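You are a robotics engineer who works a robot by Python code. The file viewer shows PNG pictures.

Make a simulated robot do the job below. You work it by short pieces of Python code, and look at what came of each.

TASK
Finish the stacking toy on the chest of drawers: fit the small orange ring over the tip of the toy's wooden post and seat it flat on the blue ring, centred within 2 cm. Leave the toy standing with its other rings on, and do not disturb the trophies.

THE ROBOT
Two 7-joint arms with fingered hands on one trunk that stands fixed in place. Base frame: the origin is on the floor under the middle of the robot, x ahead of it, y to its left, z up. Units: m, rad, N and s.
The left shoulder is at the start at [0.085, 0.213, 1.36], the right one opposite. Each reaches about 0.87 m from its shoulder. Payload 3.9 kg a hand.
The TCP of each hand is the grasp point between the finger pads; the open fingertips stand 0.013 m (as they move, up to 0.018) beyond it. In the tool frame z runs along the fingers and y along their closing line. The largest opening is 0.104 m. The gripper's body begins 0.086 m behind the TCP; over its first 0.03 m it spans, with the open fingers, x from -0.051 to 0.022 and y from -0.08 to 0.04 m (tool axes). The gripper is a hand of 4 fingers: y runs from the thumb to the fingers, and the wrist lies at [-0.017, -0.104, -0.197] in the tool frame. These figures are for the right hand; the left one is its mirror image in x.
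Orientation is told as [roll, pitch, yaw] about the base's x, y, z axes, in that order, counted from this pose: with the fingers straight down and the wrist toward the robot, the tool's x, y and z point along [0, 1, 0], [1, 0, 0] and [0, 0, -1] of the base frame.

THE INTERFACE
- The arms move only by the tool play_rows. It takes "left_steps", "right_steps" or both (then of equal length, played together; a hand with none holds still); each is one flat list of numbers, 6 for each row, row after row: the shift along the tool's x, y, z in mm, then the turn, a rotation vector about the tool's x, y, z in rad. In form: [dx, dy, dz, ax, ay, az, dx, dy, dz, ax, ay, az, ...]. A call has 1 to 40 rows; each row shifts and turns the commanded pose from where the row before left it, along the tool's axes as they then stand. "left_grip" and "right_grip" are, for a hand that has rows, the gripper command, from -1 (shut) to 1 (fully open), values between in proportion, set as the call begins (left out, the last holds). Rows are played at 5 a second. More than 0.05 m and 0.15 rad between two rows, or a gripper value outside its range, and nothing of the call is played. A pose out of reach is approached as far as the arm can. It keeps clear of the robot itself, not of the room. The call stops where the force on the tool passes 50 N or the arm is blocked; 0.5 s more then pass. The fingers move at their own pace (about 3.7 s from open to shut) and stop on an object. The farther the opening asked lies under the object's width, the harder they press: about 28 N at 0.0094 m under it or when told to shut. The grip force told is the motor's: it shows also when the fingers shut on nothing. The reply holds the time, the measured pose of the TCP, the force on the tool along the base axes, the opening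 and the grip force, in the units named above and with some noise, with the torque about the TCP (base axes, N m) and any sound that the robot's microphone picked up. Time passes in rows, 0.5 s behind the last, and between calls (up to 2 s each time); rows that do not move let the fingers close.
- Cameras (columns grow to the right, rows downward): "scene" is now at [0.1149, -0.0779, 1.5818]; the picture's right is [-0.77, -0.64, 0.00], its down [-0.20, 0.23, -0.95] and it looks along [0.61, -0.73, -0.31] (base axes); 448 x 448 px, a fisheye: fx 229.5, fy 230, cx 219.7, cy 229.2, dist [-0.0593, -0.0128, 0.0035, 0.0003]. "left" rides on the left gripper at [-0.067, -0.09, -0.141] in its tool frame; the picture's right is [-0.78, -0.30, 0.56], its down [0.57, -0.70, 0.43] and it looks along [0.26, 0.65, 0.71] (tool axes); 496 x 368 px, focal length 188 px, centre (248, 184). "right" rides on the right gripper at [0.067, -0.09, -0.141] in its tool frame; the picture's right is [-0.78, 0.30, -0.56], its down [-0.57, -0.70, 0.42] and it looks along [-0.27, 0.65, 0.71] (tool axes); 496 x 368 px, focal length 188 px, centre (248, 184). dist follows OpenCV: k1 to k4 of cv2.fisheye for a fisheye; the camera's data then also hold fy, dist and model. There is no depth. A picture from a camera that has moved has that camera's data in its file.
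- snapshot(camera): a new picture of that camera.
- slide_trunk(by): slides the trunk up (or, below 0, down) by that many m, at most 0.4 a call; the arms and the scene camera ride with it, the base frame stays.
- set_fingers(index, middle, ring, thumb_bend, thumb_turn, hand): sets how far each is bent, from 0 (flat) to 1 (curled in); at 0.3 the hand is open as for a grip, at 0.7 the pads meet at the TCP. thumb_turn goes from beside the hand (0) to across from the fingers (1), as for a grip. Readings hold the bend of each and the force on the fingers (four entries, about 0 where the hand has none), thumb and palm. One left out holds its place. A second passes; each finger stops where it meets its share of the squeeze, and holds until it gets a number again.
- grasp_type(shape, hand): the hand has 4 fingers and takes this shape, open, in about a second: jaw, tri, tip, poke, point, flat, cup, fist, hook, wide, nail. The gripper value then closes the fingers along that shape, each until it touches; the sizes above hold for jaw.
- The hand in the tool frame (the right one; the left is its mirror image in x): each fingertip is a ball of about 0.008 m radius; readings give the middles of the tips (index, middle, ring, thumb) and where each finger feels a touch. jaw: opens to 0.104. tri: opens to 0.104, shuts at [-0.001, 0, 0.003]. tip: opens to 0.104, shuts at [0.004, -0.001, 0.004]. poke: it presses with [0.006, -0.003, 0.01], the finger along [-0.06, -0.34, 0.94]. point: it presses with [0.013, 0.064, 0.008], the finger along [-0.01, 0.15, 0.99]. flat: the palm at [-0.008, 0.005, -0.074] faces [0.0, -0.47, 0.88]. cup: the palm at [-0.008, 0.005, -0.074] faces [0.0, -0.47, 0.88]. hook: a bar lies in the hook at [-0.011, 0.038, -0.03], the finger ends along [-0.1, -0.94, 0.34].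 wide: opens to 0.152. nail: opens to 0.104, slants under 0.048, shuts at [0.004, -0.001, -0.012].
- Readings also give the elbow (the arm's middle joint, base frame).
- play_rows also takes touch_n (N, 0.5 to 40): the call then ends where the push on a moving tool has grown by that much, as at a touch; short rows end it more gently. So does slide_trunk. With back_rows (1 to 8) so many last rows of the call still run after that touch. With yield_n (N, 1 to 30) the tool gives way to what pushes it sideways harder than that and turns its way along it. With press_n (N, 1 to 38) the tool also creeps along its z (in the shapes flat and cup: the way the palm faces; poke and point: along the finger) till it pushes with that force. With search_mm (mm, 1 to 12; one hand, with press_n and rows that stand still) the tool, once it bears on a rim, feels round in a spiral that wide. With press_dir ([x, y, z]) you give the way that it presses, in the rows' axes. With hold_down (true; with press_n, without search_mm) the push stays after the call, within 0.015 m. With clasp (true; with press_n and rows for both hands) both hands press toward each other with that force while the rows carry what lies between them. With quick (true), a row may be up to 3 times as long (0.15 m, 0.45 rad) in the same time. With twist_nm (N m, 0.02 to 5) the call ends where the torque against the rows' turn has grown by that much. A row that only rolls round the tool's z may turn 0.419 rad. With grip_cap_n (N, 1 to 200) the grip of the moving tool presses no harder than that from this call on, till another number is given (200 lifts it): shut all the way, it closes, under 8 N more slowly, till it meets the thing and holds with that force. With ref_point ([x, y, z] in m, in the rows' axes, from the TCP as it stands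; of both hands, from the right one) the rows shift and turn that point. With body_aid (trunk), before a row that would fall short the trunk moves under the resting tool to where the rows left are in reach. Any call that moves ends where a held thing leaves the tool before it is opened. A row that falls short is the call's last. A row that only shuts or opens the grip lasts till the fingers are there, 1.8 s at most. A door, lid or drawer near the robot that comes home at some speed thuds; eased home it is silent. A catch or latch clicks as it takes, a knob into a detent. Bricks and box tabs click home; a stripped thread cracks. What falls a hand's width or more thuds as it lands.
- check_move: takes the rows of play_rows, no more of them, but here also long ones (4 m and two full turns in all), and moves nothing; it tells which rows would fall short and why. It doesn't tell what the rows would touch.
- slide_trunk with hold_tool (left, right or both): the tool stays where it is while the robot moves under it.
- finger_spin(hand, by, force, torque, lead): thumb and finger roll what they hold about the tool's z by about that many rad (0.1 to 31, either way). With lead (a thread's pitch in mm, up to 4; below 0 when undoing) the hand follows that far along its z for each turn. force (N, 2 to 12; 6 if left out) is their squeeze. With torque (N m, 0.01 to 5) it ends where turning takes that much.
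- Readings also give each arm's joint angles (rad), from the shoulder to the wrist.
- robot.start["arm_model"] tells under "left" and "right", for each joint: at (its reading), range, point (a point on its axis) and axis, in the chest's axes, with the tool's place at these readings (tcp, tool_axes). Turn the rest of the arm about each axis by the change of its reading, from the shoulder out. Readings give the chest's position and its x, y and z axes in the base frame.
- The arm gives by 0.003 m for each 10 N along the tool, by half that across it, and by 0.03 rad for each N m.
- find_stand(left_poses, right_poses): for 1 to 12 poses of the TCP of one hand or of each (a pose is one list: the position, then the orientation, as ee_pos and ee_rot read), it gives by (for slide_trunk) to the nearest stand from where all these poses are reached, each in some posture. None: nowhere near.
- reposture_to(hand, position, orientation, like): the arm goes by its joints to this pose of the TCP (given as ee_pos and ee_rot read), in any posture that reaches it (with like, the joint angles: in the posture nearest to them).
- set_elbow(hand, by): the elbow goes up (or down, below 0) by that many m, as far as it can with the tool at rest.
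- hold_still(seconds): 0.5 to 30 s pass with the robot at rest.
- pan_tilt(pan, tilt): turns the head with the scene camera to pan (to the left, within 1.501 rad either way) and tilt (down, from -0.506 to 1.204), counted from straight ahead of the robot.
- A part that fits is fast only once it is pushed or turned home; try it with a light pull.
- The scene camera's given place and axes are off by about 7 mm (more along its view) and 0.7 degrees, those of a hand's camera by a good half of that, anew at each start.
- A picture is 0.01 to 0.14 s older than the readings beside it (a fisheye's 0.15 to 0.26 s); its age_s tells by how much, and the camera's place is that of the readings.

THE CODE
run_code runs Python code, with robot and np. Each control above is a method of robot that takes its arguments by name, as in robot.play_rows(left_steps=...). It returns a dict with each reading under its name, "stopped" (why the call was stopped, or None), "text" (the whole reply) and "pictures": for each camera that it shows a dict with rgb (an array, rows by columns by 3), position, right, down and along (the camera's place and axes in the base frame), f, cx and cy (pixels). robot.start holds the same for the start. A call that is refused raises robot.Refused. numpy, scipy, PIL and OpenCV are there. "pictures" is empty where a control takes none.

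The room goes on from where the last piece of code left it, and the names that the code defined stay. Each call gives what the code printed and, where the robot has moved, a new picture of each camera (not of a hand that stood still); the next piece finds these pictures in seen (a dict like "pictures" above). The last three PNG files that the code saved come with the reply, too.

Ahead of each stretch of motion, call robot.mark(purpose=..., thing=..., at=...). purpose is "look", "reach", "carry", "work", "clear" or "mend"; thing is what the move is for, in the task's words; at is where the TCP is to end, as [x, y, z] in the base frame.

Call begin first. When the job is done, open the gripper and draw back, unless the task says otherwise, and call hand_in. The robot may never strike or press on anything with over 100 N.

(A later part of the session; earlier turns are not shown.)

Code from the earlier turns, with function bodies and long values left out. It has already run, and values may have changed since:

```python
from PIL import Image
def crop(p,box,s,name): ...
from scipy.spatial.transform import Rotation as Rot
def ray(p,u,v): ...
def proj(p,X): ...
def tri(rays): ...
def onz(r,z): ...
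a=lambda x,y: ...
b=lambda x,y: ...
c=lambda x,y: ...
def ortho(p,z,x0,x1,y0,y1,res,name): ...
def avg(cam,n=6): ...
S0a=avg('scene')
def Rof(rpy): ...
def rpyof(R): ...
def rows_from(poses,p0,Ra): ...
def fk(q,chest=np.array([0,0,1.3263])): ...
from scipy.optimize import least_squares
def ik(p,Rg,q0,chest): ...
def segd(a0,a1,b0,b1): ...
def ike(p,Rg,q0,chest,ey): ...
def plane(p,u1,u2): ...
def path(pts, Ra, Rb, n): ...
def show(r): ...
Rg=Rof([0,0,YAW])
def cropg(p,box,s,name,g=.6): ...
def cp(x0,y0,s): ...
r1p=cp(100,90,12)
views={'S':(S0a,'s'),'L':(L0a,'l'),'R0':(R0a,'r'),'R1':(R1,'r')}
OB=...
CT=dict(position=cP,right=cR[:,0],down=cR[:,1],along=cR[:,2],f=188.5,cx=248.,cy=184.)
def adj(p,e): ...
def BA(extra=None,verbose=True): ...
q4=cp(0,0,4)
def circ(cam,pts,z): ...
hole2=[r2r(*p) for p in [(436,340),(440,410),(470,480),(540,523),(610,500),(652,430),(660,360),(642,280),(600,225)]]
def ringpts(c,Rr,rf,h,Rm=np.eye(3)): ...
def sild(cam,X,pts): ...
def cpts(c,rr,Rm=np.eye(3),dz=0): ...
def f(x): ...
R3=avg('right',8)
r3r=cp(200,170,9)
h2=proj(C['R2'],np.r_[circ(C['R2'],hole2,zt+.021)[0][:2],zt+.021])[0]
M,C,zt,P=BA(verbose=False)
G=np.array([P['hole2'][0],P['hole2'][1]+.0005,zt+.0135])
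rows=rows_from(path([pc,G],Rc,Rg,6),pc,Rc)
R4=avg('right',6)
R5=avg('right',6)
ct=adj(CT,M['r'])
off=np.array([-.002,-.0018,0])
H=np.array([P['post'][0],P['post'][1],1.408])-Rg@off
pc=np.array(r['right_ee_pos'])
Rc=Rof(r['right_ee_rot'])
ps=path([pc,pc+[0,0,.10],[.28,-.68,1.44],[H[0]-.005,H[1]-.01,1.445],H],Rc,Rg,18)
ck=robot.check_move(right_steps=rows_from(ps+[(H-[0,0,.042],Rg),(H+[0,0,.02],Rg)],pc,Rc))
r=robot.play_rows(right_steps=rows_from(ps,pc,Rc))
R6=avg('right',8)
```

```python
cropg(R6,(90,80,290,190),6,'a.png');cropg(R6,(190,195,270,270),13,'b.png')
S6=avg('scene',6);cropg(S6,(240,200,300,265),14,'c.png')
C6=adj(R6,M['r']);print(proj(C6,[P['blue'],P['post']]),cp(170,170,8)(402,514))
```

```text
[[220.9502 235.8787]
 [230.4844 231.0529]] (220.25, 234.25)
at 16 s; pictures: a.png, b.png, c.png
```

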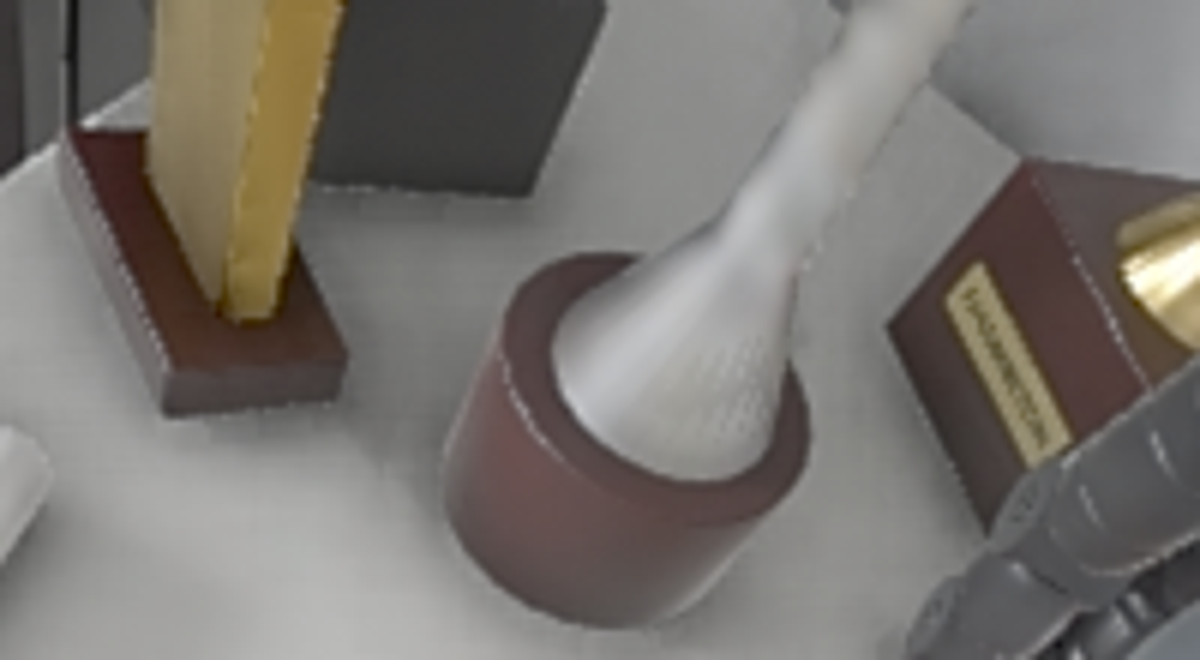

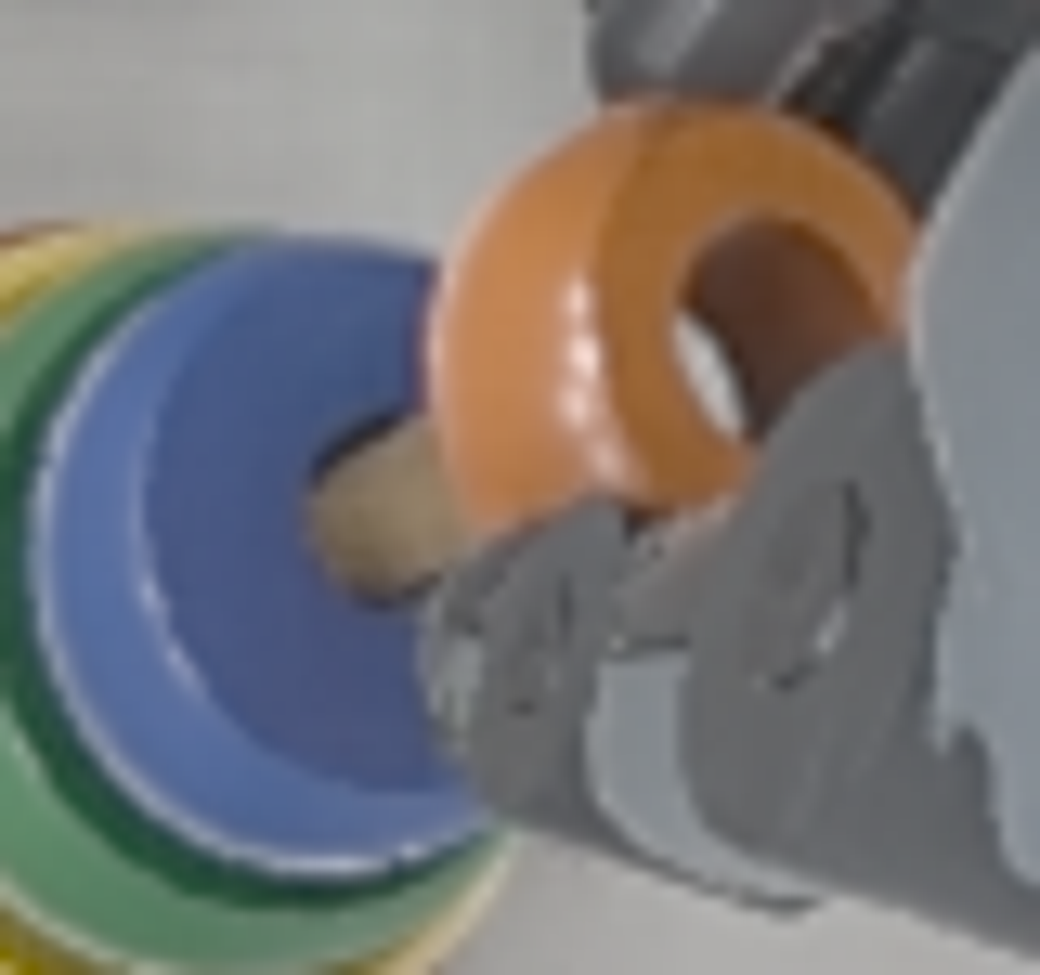

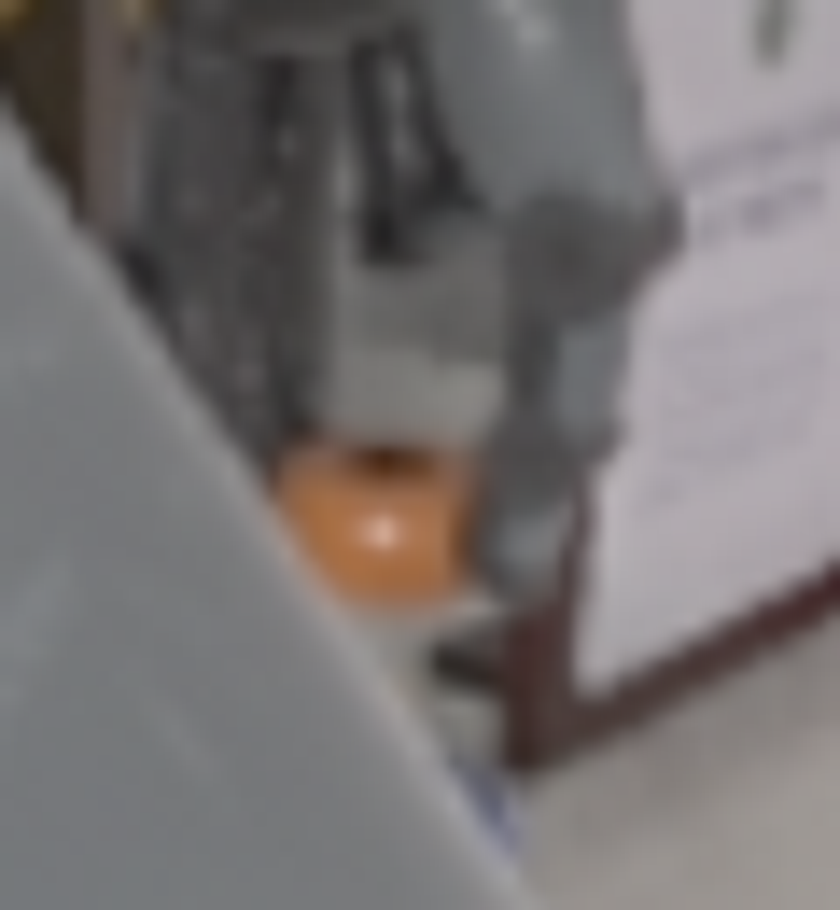

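```python
views['R6']=(R6,'r');views['R4']=(R4,'r');qa=cp(90,80,6);qb=cp(190,195,13)
for k,uv in {'T_yr':(163,418),'T_yb':(338,402),'T_rl':(885,326),'rtl':(1026,157),'lab1':(944,298),'lab2':(978,261)}.items(): OB[k]['R6']=qa(*uv)
OB['disc']['R6']=(124.7,58.5)
OB['hole2']['R4']=r3r(458,447)
bh6=[qb(*p) for p in [(400,412),(345,430),(310,475),(306,525),(335,580),(390,608),(425,600)]]
bf6=[qb(*p) for p in [(330,250),(240,275),(170,360),(146,480),(168,620),(240,725),(330,778),(420,790)]]
print(circ(C6,bh6,P['blue'][2]),circ(C6,bf6,P['blue'][2]))
bf1=[r1p(*p) for p in [(146,290),(190,185),(330,128),(200,410),(330,515),(560,578),(700,540),(768,430),(720,295)]]
bf2=[q4(*p) for p in [(198,190),(230,143),(290,130),(250,270),(350,335),(460,357),(530,338),(553,290),(510,215)]]
for z in [-.003,0,.003]:print(z,[circ(c_,b_,P['blue'][2]+z) for c_,b_ in [(C['R1'],bf1),(C['R2'],bf2),(C6,bf6)]])
OB['blue']['R6']=tuple(proj(C6,np.r_[(circ(C6,bh6,P['blue'][2])[0][:2]+circ(C6,bf6,P['blue'][2])[0][:2])/2,P['blue'][2]])[0])
M,C,zt,P=BA(extra=lambda M,E,z,P:(P['post'][:2]-P['blue'][:2])/.0004)
ht6=[qb(*p) for p in [(770,216),(712,235),(678,290),(675,350),(705,415),(745,444),(830,240),(878,310)]]
hb6=[qb(*p) for p in [(682,305),(720,350),(742,410)]]
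sl6=[qb(*p) for p in [(690,100),(600,110),(520,165),(455,240),(425,340),(432,440),(465,520),(840,150),(905,215)]]
ft6=[qb(*p) for p in [(640,150),(603,230),(598,310),(618,410),(655,485)]]
tp=np.array(r['right_ee_pos']);tR=Rof(r['right_ee_rot'])
ztop=P['hole2'][2]+tp[2]-1.291
for dz in [-.002,0,.002]:
    print(dz,circ(C['R6'],ht6,ztop+dz),circ(C['R6'],ft6,ztop+dz))
print('R2 hole',circ(C['R2'],hole2,P['hole2'][2]))
def f(x):
    Rm=Rot.from_rotvec([x[2],x[3],0]).as_matrix();h=x[4];c=np.r_[x[:2],ztop-h/2]
    return np.r_[sild(C['R6'],ringpts(c,x[5],x[6],h,Rm),sl6),sild(C['R6'],cpts(c,x[7],Rm,h/2),ht6),sild(C['R6'],cpts(c,x[7],Rm,-h/2),hb6),sild(C['R6'],cpts(c,x[6],Rm,h/2),ft6),x[2:4]*10]
s=least_squares(f,[.349,-.519,0,0,.02,.0208,.0155,.0086],x_scale=[.001,.001,.05,.05,.001,.001,.001,.001]);print(s.x,np.abs(s.fun).max())
RC=np.r_[s.x[:2],ztop-s.x[4]/2]
print('ring centre',RC,'in tool',tR.T@(RC-tp),'post',P['post'])
print('scene',proj(adj(S6,M['s']),[RC,RC+[0,0,.01]]),cp(240,200,14)(382,525),cp(240,200,14)(383,462))
```

```text
(array([ 0.3503, -0.5181,  0.0082]), np.float64(0.00031)) (array([ 0.3511, -0.5185,  0.0233]), np.float64(0.0006))
-0.003 [(array([ 0.3514, -0.5189,  0.0232]), np.float64(0.00036)), (array([ 0.3522, -0.5173,  0.0231]), np.float64(0.00075)), (array([ 0.3523, -0.5197,  0.0237]), np.float64(0.00061))]
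0 [(array([ 0.3489, -0.5199,  0.0228]), np.float64(0.00035)), (array([ 0.349 , -0.5194,  0.0225]), np.float64(0.00073)), (array([ 0.3511, -0.5185,  0.0233]), np.float64(0.0006))]
0.003 [(array([ 0.3464, -0.521 ,  0.0224]), np.float64(0.00035)), (array([ 0.3458, -0.5216,  0.0219]), np.float64(0.00071)), (array([ 0.3498, -0.5174,  0.0229]), np.float64(0.00059))]
cost 25.90082575791987 z 1.276045679597576 0.0026793002103234842
{'s': array([-0.0032, -0.0023,  0.0061, -0.0102, -0.0075,  0.0023]), 'l': array([-0.0019,  0.0013, -0.0016,  0.0005,  0.0011,  0.0022]), 'r': array([ 0.0027,  0.0016,  0.0051, -0.0036, -0.0019, -0.0005])} [0.0012 0.0011 0.0031 0.0025 0.003  0.0029]
post [ 0.3506 -0.5195  1.3747] [0.0022 0.0015 0.0024] {'R0': [-0.2, 0.2], 'R1': [-0.1, -0.4], 'S': [-0.1, -0.3], 'R2': [0.0, 0.2]}
blue [ 0.3506 -0.5195  1.353 ] [0.0022 0.0015 0.0024] {'R0': [0.1, -0.1], 'R1': [-0.1, -0.2], 'S': [-0.0, 0.2], 'R2': [0.1, -0.0], 'R6': [-0.1, 0.3]}
T_yl [ 0.4726 -0.3121  1.2766] [0.0026 0.0016 0.0028] {'S': [-0.3, -0.4], 'L': [0.1, 0.4], 'R0': [-0.3, -0.9], 'R1': [0.0, 0.8]}
T_yr [ 0.429  -0.3638  1.276 ] [0.0024 0.0016 0.0027] {'S': [0.6, 0.2], 'L': [-0.1, 0.4], 'R0': [0.1, 0.5], 'R1': [0.2, -0.6], 'R6': [0.0, -0.0]}
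T_yb [ 0.4579 -0.3894  1.276 ] [0.0026 0.0016 0.0027] {'R0': [-0.1, 0.4], 'R1': [-0.2, 0.1], 'R6': [0.3, -0.3]}
disc [ 0.4601 -0.3453  1.3899] [0.0024 0.0016 0.0025] {'S': [-0.1, -0.3], 'L': [-0.2, -0.3], 'R0': [-0.1, 0.3], 'R6': [-0.2, 0.2]}
T_rl [ 0.6103 -0.5128  1.2756] [0.0029 0.0017 0.0027] {'S': [-0.1, -0.3], 'L': [0.3, 0.1], 'R0': [-0.2, -0.1], 'R1': [0.1, -0.0], 'R2': [-0.0, -0.4], 'R3': [0.2, 0.2], 'R6': [-0.1, -0.0]}
rtl [ 0.6101 -0.5135  1.3639] [0.0033 0.0017 0.0027] {'S': [-0.2, 0.1], 'R0': [-0.3, -0.2], 'R1': [-0.2, 0.0], 'R6': [0.5, 0.2]}
lab1 [ 0.5997 -0.5203  1.3084] [0.0029 0.0017 0.0027] {'S': [0.0, 0.1], 'L': [-0.2, -0.6], 'R0': [0.0, 0.2], 'R1': [0.0, 0.2], 'R2': [-0.2, -0.1], 'R6': [-0.2, 0.2]}
lab2 [ 0.6004 -0.5209  1.3288] [0.0029 0.0017 0.0026] {'S': [0.0, 0.4], 'L': [0.1, 0.2], 'R0': [0.1, 0.2], 'R1': [-0.1, -0.2], 'R2': [0.3, -0.1], 'R6': [0.0, -0.0]}
T_o1 [ 0.4611 -0.552   1.2762] [0.0026 0.0015 0.0027] {'S': [0.2, 0.6], 'R0': [-0.4, -0.3], 'R1': [0.2, 0.1], 'R2': [0.0, 0.0], 'R3': [0.1, -0.1]}
T_o2 [ 0.4238 -0.5966  1.276 ] [0.0026 0.0016 0.0027] {'R0': [-0.4, 0.1], 'R1': [-0.1, -0.2], 'R2': [-0.1, 0.3], 'R3': [0.4, -0.2]}
o3 [ 0.4669 -0.6332  1.2898] [0.0036 0.0016 0.0032] {'R0': [0.3, 0.0], 'R1': [-0.1, -0.1], 'R2': [0.1, 0.1], 'R3': [-0.1, -0.0]}
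T_fr [ 0.4001 -0.6958  1.276 ] [0.0027 0.0018 0.0027] {'R0': [-0.1, -0.0], 'R1': [0.1, 0.0], 'R3': [-0.0, -0.0]}
T_c [ 0.264  -0.3052  1.276 ] [0.0023 0.0017 0.0027] {'R0': [-0.1, 0.0], 'S': [-0.0, -0.1]}
hole [ 0.3169 -0.6677  1.2995] [0.0055 0.0043 0.0103] {'R0': [0.2, -0.2], 'R1': [-0.1, 0.1]}
rtb [ 0.6078 -0.6503  1.3638] [0.0057 0.0019 0.0029] {'R1': [0.1, -0.0], 'R2': [-0.0, 0.0], 'R3': [-0.1, -0.0]}
T_rb [ 0.6086 -0.6507  1.276 ] [0.0037 0.0019 0.0028] {'R1': [0.1, 0.1], 'R2': [0.2, -0.1], 'R3': [-0.3, -0.1]}
o4 [ 0.462  -0.5522  1.2891] [0.0037 0.0017 0.0033] {'R1': [0.2, 0.2], 'R2': [-0.0, -0.3], 'R3': [-0.2, 0.1]}
hole2 [ 0.2707 -0.7106  1.2948] [0.0023 0.002  0.0031] {'R2': [0.2, -0.0], 'R3': [-0.0, 0.1], 'R4': [-0.2, -0.1]}
[array([0.8, 0.6]), array([ 0.3, -0.2]), array([-0.1, -0.4]), array([0.6, 0.2])]
-0.002 (array([ 0.3508, -0.5221,  0.0091]), np.float64(0.00036)) (array([ 0.3528, -0.5259,  0.0195]), np.float64(7e-05))
0 (array([ 0.3496, -0.521 ,  0.0089]), np.float64(0.00036)) (array([ 0.3516, -0.5247,  0.0192]), np.float64(7e-05))
0.002 (array([ 0.3485, -0.5199,  0.0088]), np.float64(0.00035)) (array([ 0.3503, -0.5236,  0.0189]), np.float64(7e-05))
R2 hole (array([ 0.2706, -0.7104,  0.0088]), np.float64(0.0001))
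[ 0.3496 -0.5213 -0.0087  0.0038  0.0196  0.0213  0.0157  0.0091] 0.9406650715418436
ring centre [ 0.3496 -0.5213  1.4005] in tool [-0.003  -0.0004  0.006 ] post [ 0.3506 -0.5195  1.3747]
scene [[268.0516 237.9394]
 [268.3386 233.8182]] (267.2857142857143, 237.5) (267.35714285714283, 233.0)
at 16 s; pictures: none, as the robot has not moved
```

```python
offT=tR.T@(RC-tp)
def tcp_for(zc): return np.r_[P['post'][:2],zc]-Rg@offT
T1=tcp_for(P['post'][2]+.0098+.004);print(T1)
pc=np.array(r['right_ee_pos']);Rc=Rof(r['right_ee_rot'])
robot.mark(purpose='carry',thing='small orange ring',at=tcp_for(P['blue'][2]+.0098).tolist())
r=robot.play_rows(right_steps=rows_from(path([pc,T1+[0,0,.006],T1],Rc,Rc,4),pc,Rc),touch_n=2.5);show(r);r7=r
R7=avg('right',8);cropg(R7,(190,195,270,270),13,'b.png')
S7=avg('scene',6);cropg(S7,(240,200,300,265),14,'c.png')
tp=np.array(r['right_ee_pos']);tR=Rof(r['right_ee_rot']);print('ring',tp+tR@offT)
```

```text
[ 0.3513 -0.5166  1.3946]
clock: 16.8
right_ee_pos: [0.353, -0.5165, 1.3956]
right_ee_rot: [0.001, 0.001, -0.107]
right_force: [0.6, -0.2, 0.5]
right_wrist_torque: [-0.02, 0.01, 0.04]
right_grip_width: 0.0273
right_finger_force: 10.0
right_shape: tri
right_bend: [0.61, 0.59, 1.0, 0.6, 1.0]
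right_finger forces: [4.1, 5.9, 0.0, 0.1, 9.6, 0.0]
right_fingertips: [[0.0093, 0.0202, 0.0038], [-0.0109, 0.0219, 0.0038], [-0.0303, -0.0041, -0.0646], [0.0007, -0.0255, 0.0035]]
right_touch: [[0.0058, 0.0149, 0.0034], [-0.0106, 0.0165, 0.0046], -, [-0.0006, -0.0208, 0.003]]
right_joint angles: [2.417, 0.279, 1.634, 2.096, 1.349, 1.583, 1.356]
right_elbow: [0.2784, -0.1694, 1.5748]
right joints allow a turn about the tool's z of: [0.0, -1.92]
trunk travel left (down, up): [-0.78, 0.16]
chest position: [-0.0002, -0.0002, 1.3267]
chest axes: [[1.0, 0.0, -0.0002], [0.0, 1.0, 0.0001], [0.0002, -0.0001, 1.0]]
head pan, tilt: [-0.876, 0.311]
ring [ 0.3522 -0.5195  1.3896]
at 17 s; pictures: scene, right, b.png, c.png
```

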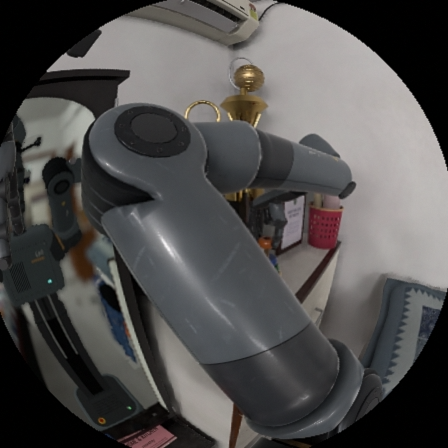

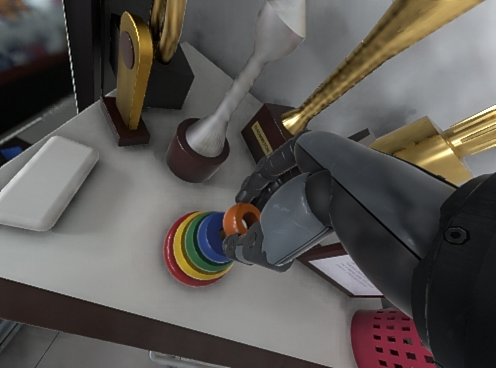

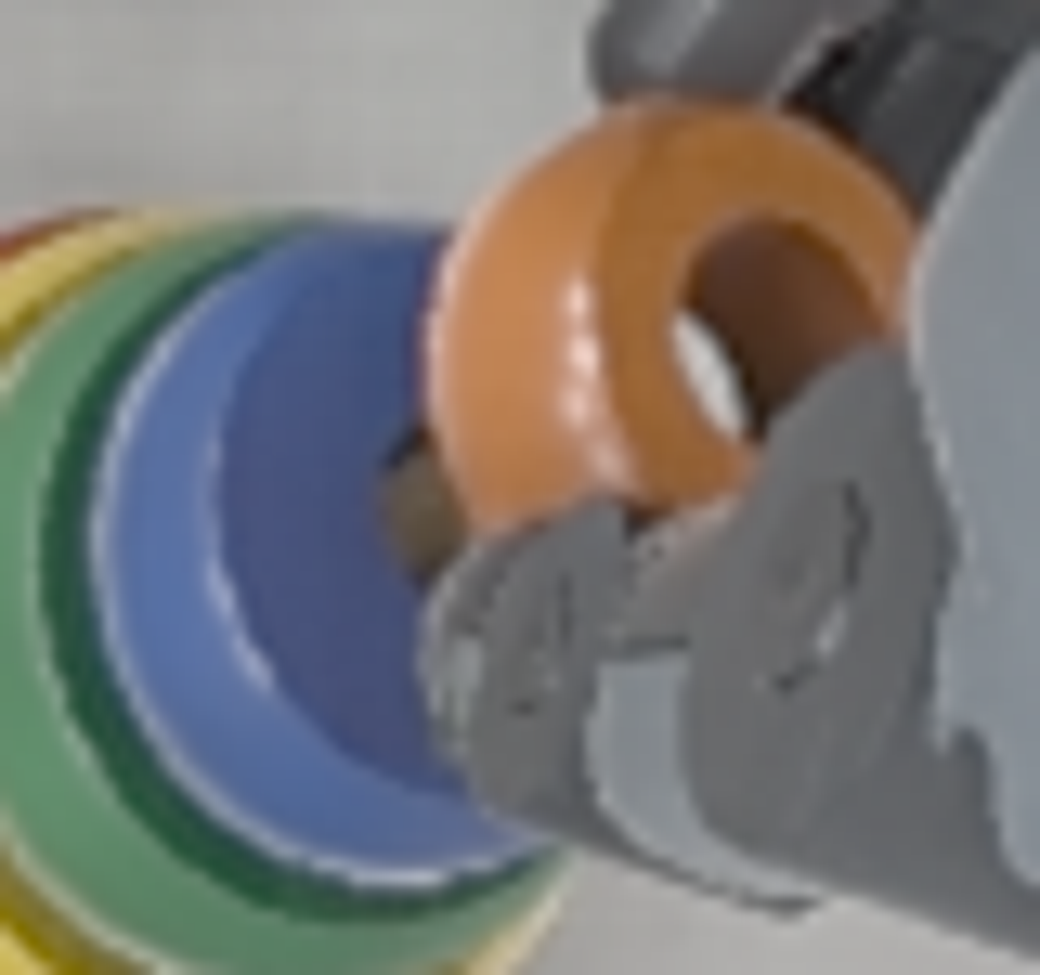

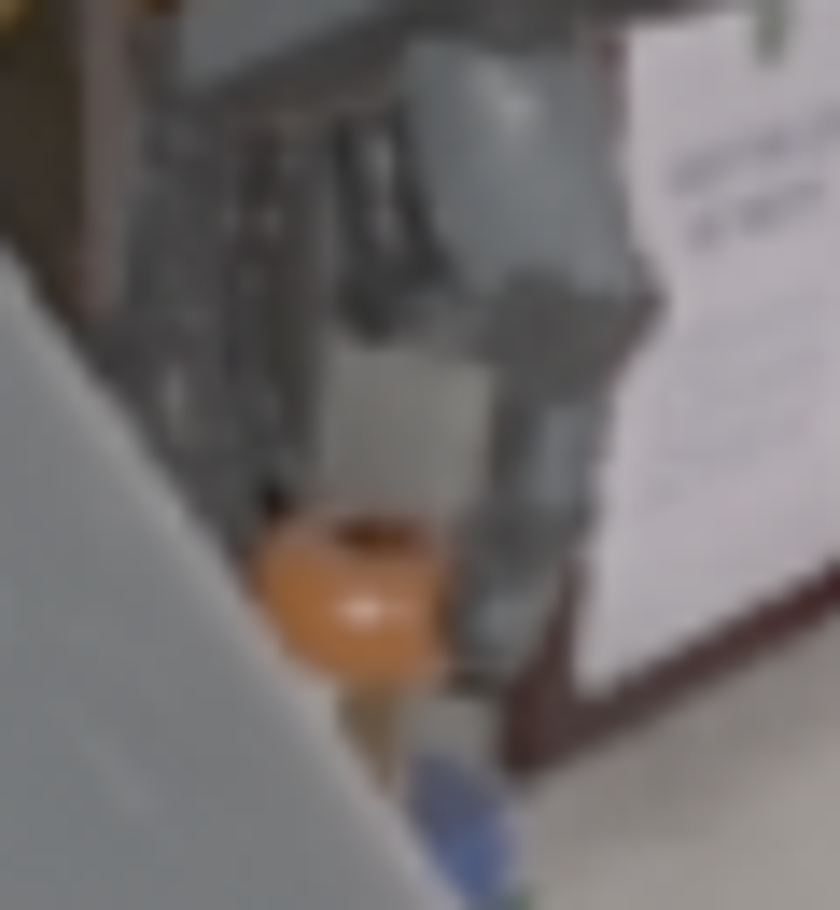

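```python
pc=np.array(r['right_ee_pos']);Rc=Rof(r['right_ee_rot'])
d=np.array([-.0015,-.0002,0])
ps=[(pc+d*.7+[0,0,-.001],Rc),(pc+d+[0,0,-.0025],Rc)]+[(pc+d+[0,0,-z/1000],Rc) for z in [4,5.5,7,9,12,15,18,21,23,24.5,26,27,28,29]]
r=robot.play_rows(right_steps=rows_from(ps,pc,Rc),touch_n=2.5);show(r);print(r['stopped']);r8=r
R8=avg('right',8);cropg(R8,(190,195,270,270),13,'b.png')
S8=avg('scene',6);cropg(S8,(240,210,300,275),14,'c.png')
tp=np.array(r['right_ee_pos']);tR=Rof(r['right_ee_rot']);print('ring',tp+tR@offT,'seat',P['blue'][2]+.0098)
```

```text
clock: 20.6
right_ee_pos: [0.3499, -0.5148, 1.3695]
right_ee_rot: [0.001, -0.001, -0.107]
right_force: [-0.1, 0.4, 1.0]
right_wrist_torque: [-0.02, -0.03, -0.01]
right_grip_width: 0.0273
right_finger_force: 10.1
right_shape: tri
right_bend: [0.61, 0.59, 1.0, 0.6, 1.0]
right_finger forces: [4.2, 6.2, 0.1, 0.0, 10.0, 0.0]
right_fingertips: [[0.0093, 0.0202, 0.0038], [-0.0109, 0.0219, 0.0038], [-0.0303, -0.0041, -0.0646], [0.0002, -0.0256, 0.0031]]
right_touch: [[0.0059, 0.0147, 0.0044], [-0.0099, 0.0163, 0.0044], -, [-0.0017, -0.0205, 0.0034]]
right_joint angles: [2.395, 0.274, 1.67, 2.159, 1.389, 1.55, 1.3]
right_elbow: [0.282, -0.17, 1.5681]
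right joints allow a turn about the tool's z of: [0.0, -2.094]
trunk travel left (down, up): [-0.78, 0.16]
chest position: [-0.0005, 0.0001, 1.3267]
chest axes: [[1.0, 0.0, 0.0], [0.0, 1.0, -0.0001], [0.0, 0.0001, 1.0]]
head pan, tilt: [-0.876, 0.311]
stopped in row 16 (right hand): the force on the tool changed by as much as was asked; the commanded pose now lies on the row's line, as far along as the tool got
stopped in row 16 (right hand): the force on the tool changed by as much as was asked; the commanded pose now lies on the row's line, as far along as the tool got
ring [ 0.3491 -0.5178  1.3635] seat 1.3628103172230237
at 21 s; pictures: scene, right, b.png, c.png
```

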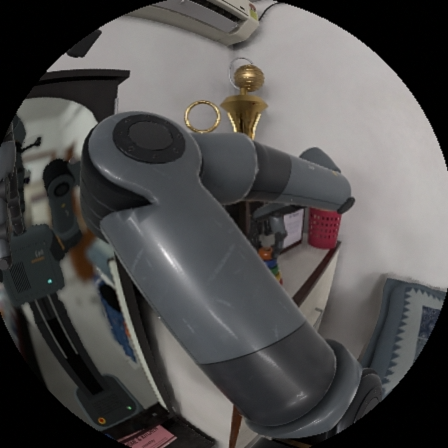

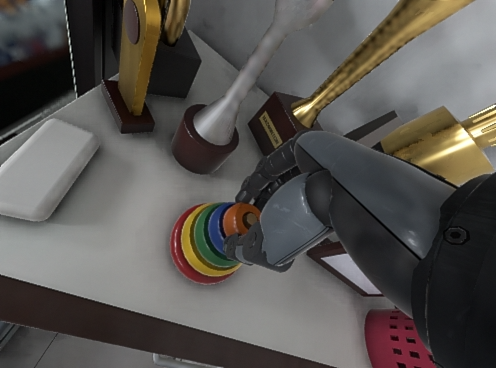

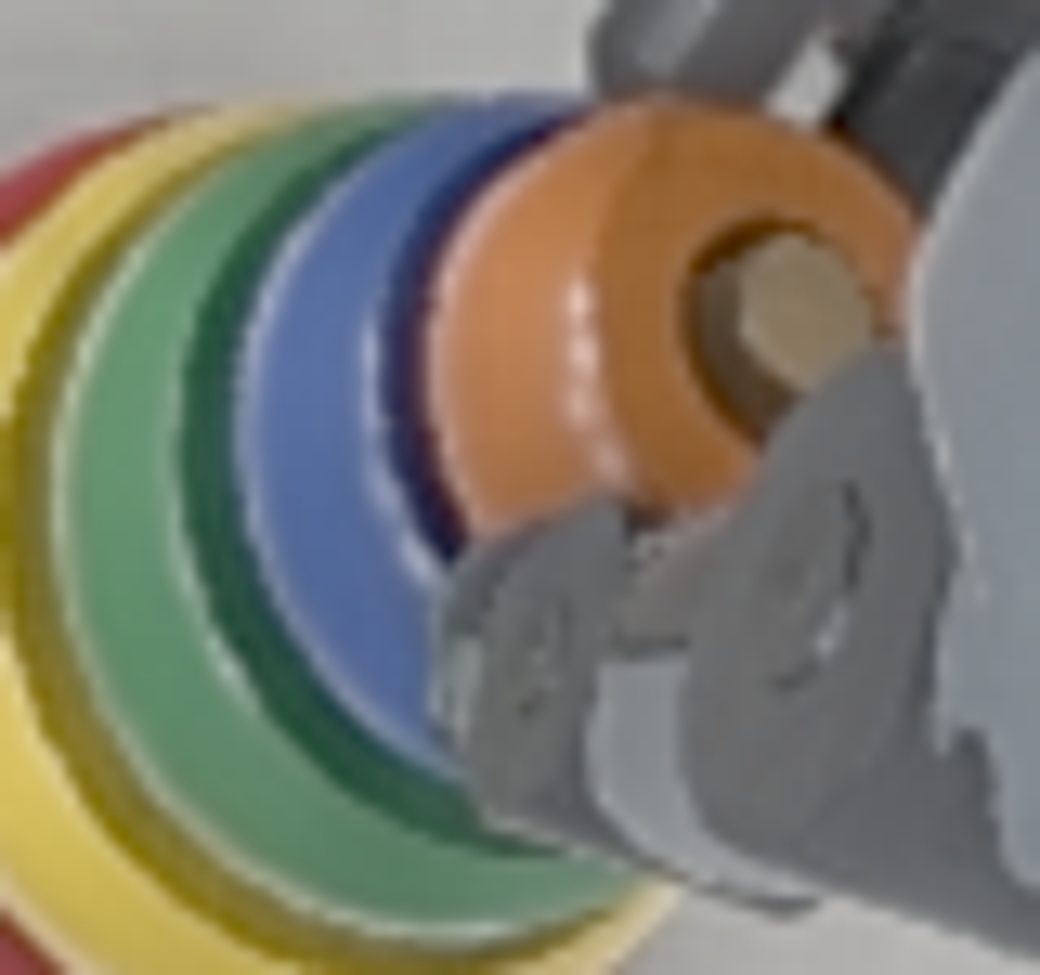

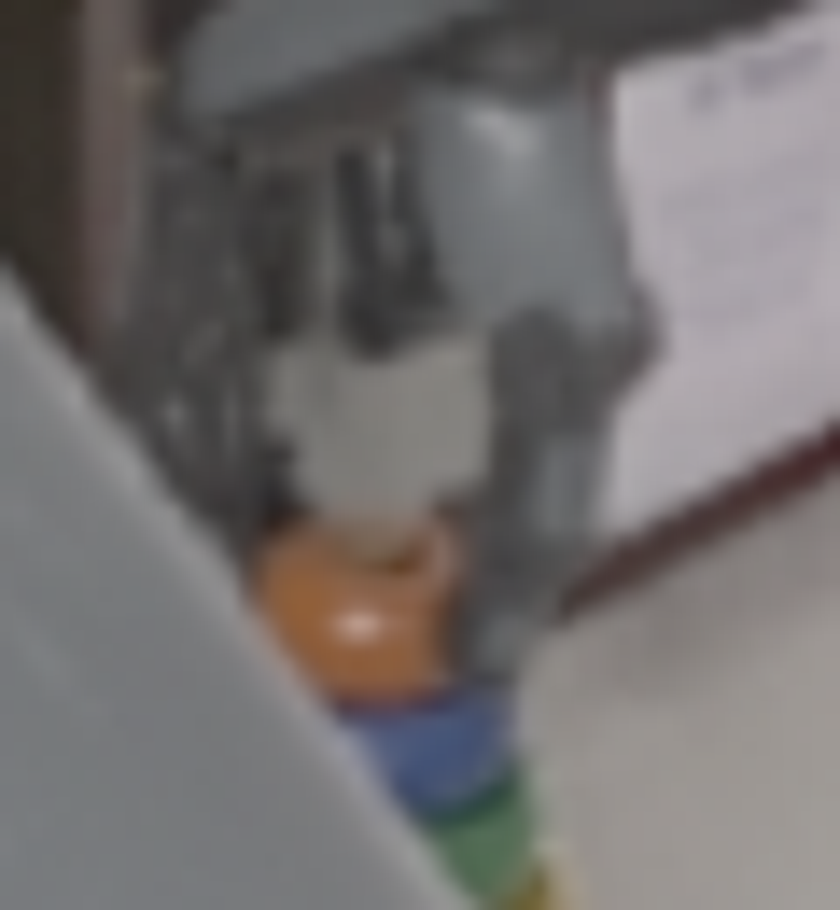

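```python
E=np.array([.215,-.60,1.47])
pc=np.array(r['right_ee_pos']);Rc=Rof(r['right_ee_rot'])
ps=path([pc,pc+[0,0,.06],pc+[-.02,-.012,.09],E],Rc,Rof([0,0,0]),12)
rows=rows_from(ps,pc,Rc)
ck=robot.check_move(right_steps=rows);print(ck['text'])
assert 'every row is in reach' in ck['text']
robot.mark(purpose='clear',thing='small orange ring',at=E.tolist())
r=robot.play_rows(right_steps=[0.]*6,right_grip=0.15);print(r['right_grip_width'],r['right_finger forces'],r['right_fingertips'])
assert r['right_grip_width']>.05
r=robot.play_rows(right_steps=rows);show(r)
R9=avg('right',8);S9=avg('scene',6)
C9=adj(R9,M['r']);u,v=proj(C9,P['blue'])[0].astype(int);print(u,v,proj(C9,P['post']))
cropg(R9,(u-45,v-30,u+35,v+50),11,'a.png',.8);cropg(S9,(240,238,290,298),16,'b.png',.8)
Image.fromarray(np.hstack([S0a['rgb'][50:350,110:300],S9['rgb'][50:350,110:300]]).astype(np.uint8)).resize((1140,900),Image.BICUBIC).save('c.png')
```

```text
every row is in reach
right fingertips at the last pose, as now bent (base frame): [[0.236, -0.593, 1.466], [0.238, -0.613, 1.466], [0.212, -0.632, 1.534], [0.19, -0.601, 1.467]]
0.0618 [0.0, 0.0, 0.1, 0.1, 0.0, 0.0] [[0.0101, 0.0383, 0.0038], [-0.0111, 0.0382, 0.0043], [-0.0302, -0.0073, -0.0559], [0.0, -0.0388, 0.0024]]
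clock: 24.9
right_ee_pos: [0.216, -0.6023, 1.4688]
right_ee_rot: [-0.002, 0.001, 0.003]
right_force: [-0.3, -0.3, -0.3]
right_wrist_torque: [0.0, -0.01, -0.02]
right_grip_width: 0.0621
right_finger_force: 0.0
right_shape: tri
right_bend: [0.47, 0.47, 0.95, 0.45, 0.99]
right_finger forces: [0.0, 0.0, 0.0, 0.1, 0.0, 0.1]
right_fingertips: [[0.0101, 0.0383, 0.0038], [-0.0111, 0.0382, 0.0043], [-0.0295, -0.0071, -0.0536], [0.0, -0.0388, 0.0024]]
right_joint angles: [2.608, 0.71, 1.34, 1.677, 1.098, 1.808, 1.173]
right_elbow: [0.2028, -0.2813, 1.6164]
right joints allow a turn about the tool's z of: [2.269, -0.698]
trunk travel left (down, up): [-0.78, 0.16]
chest position: [-0.0003, -0.0002, 1.3267]
chest axes: [[1.0, 0.0, -0.0001], [0.0, 1.0, 0.0002], [0.0001, -0.0002, 1.0]]
head pan, tilt: [-0.876, 0.311]
195 147 [[199.8885 140.3414]]
at 25 s; pictures: scene, right, a.png, b.png, c.png
```

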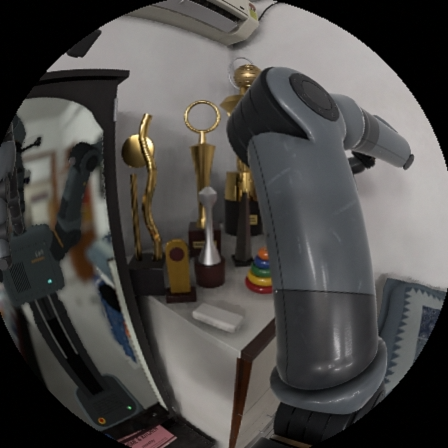

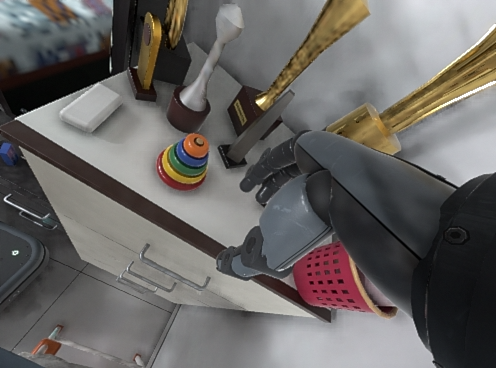

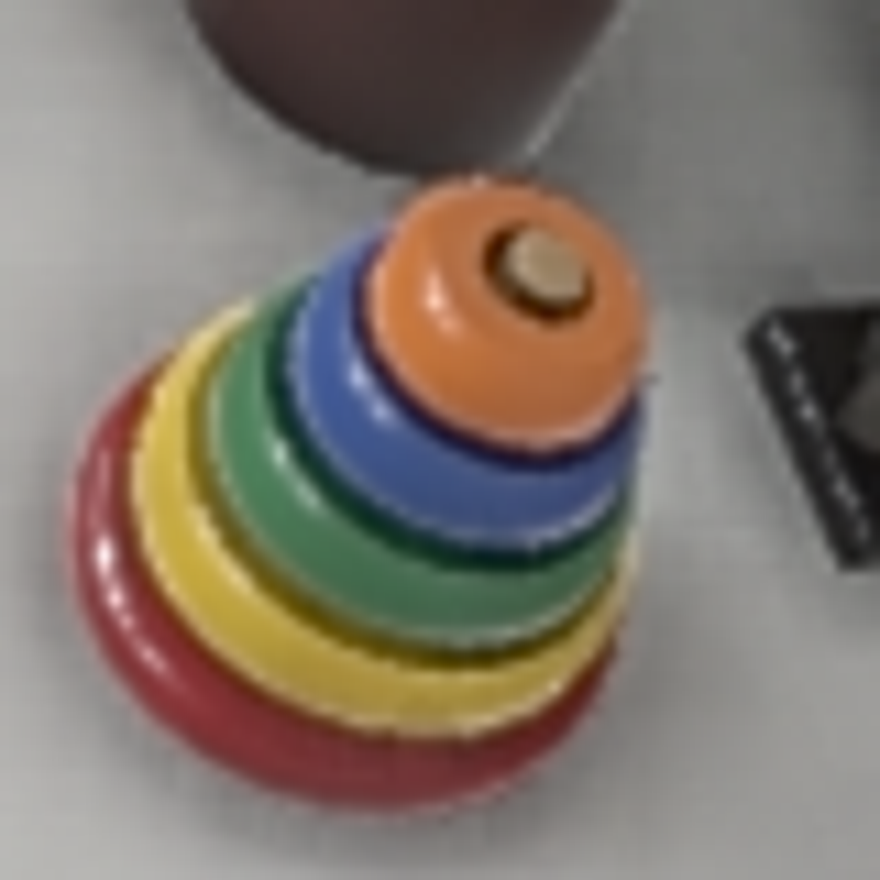

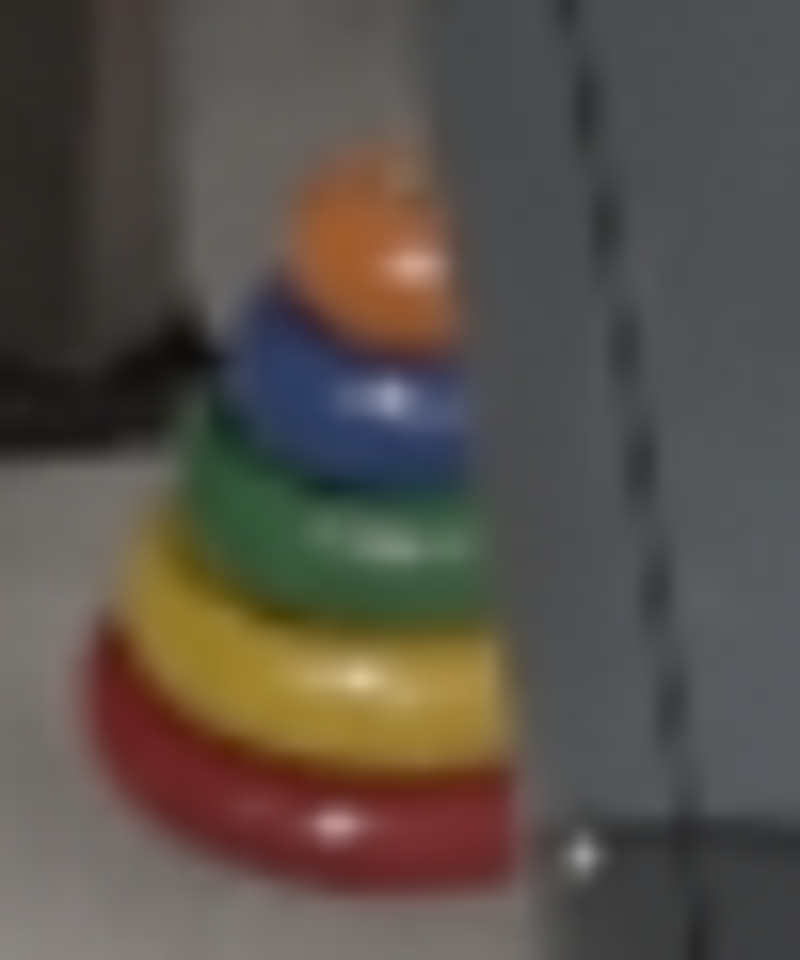

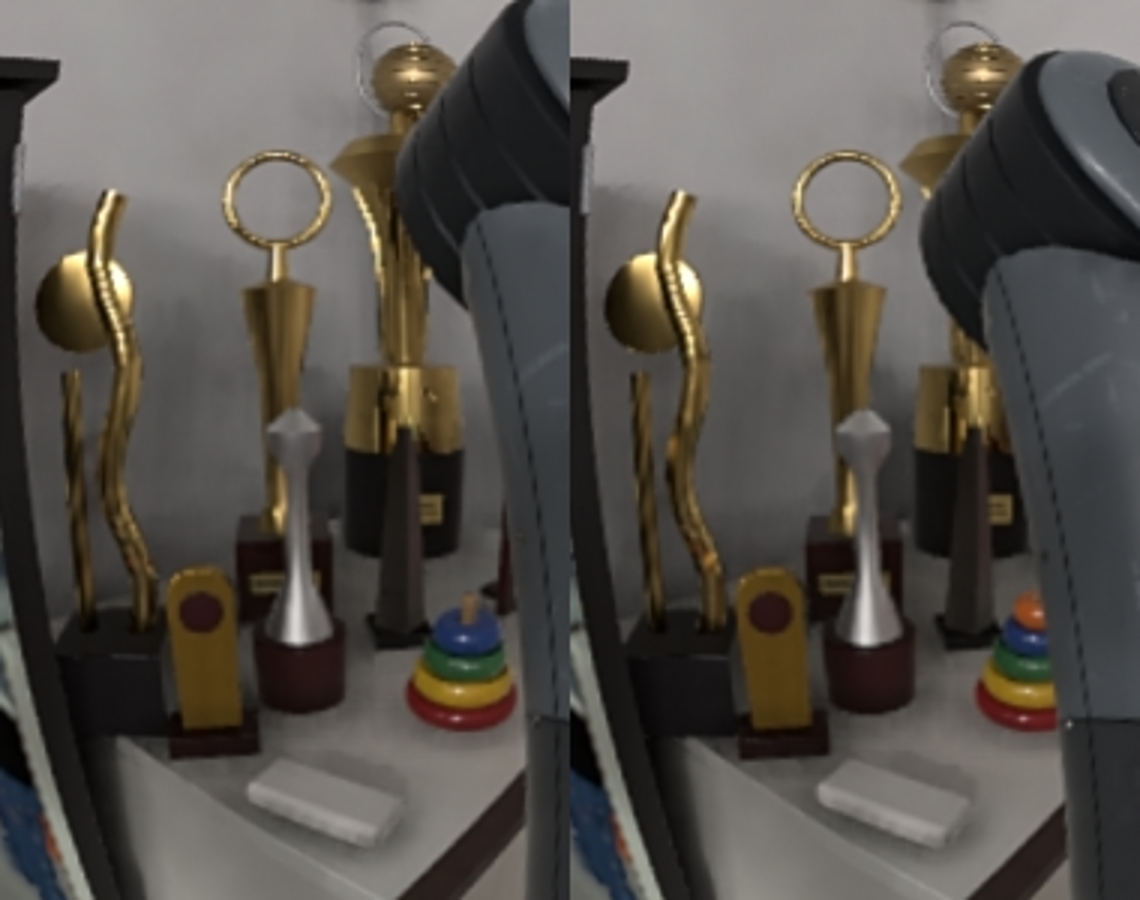

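Request:
hand_in()

```text
Handed in.
```

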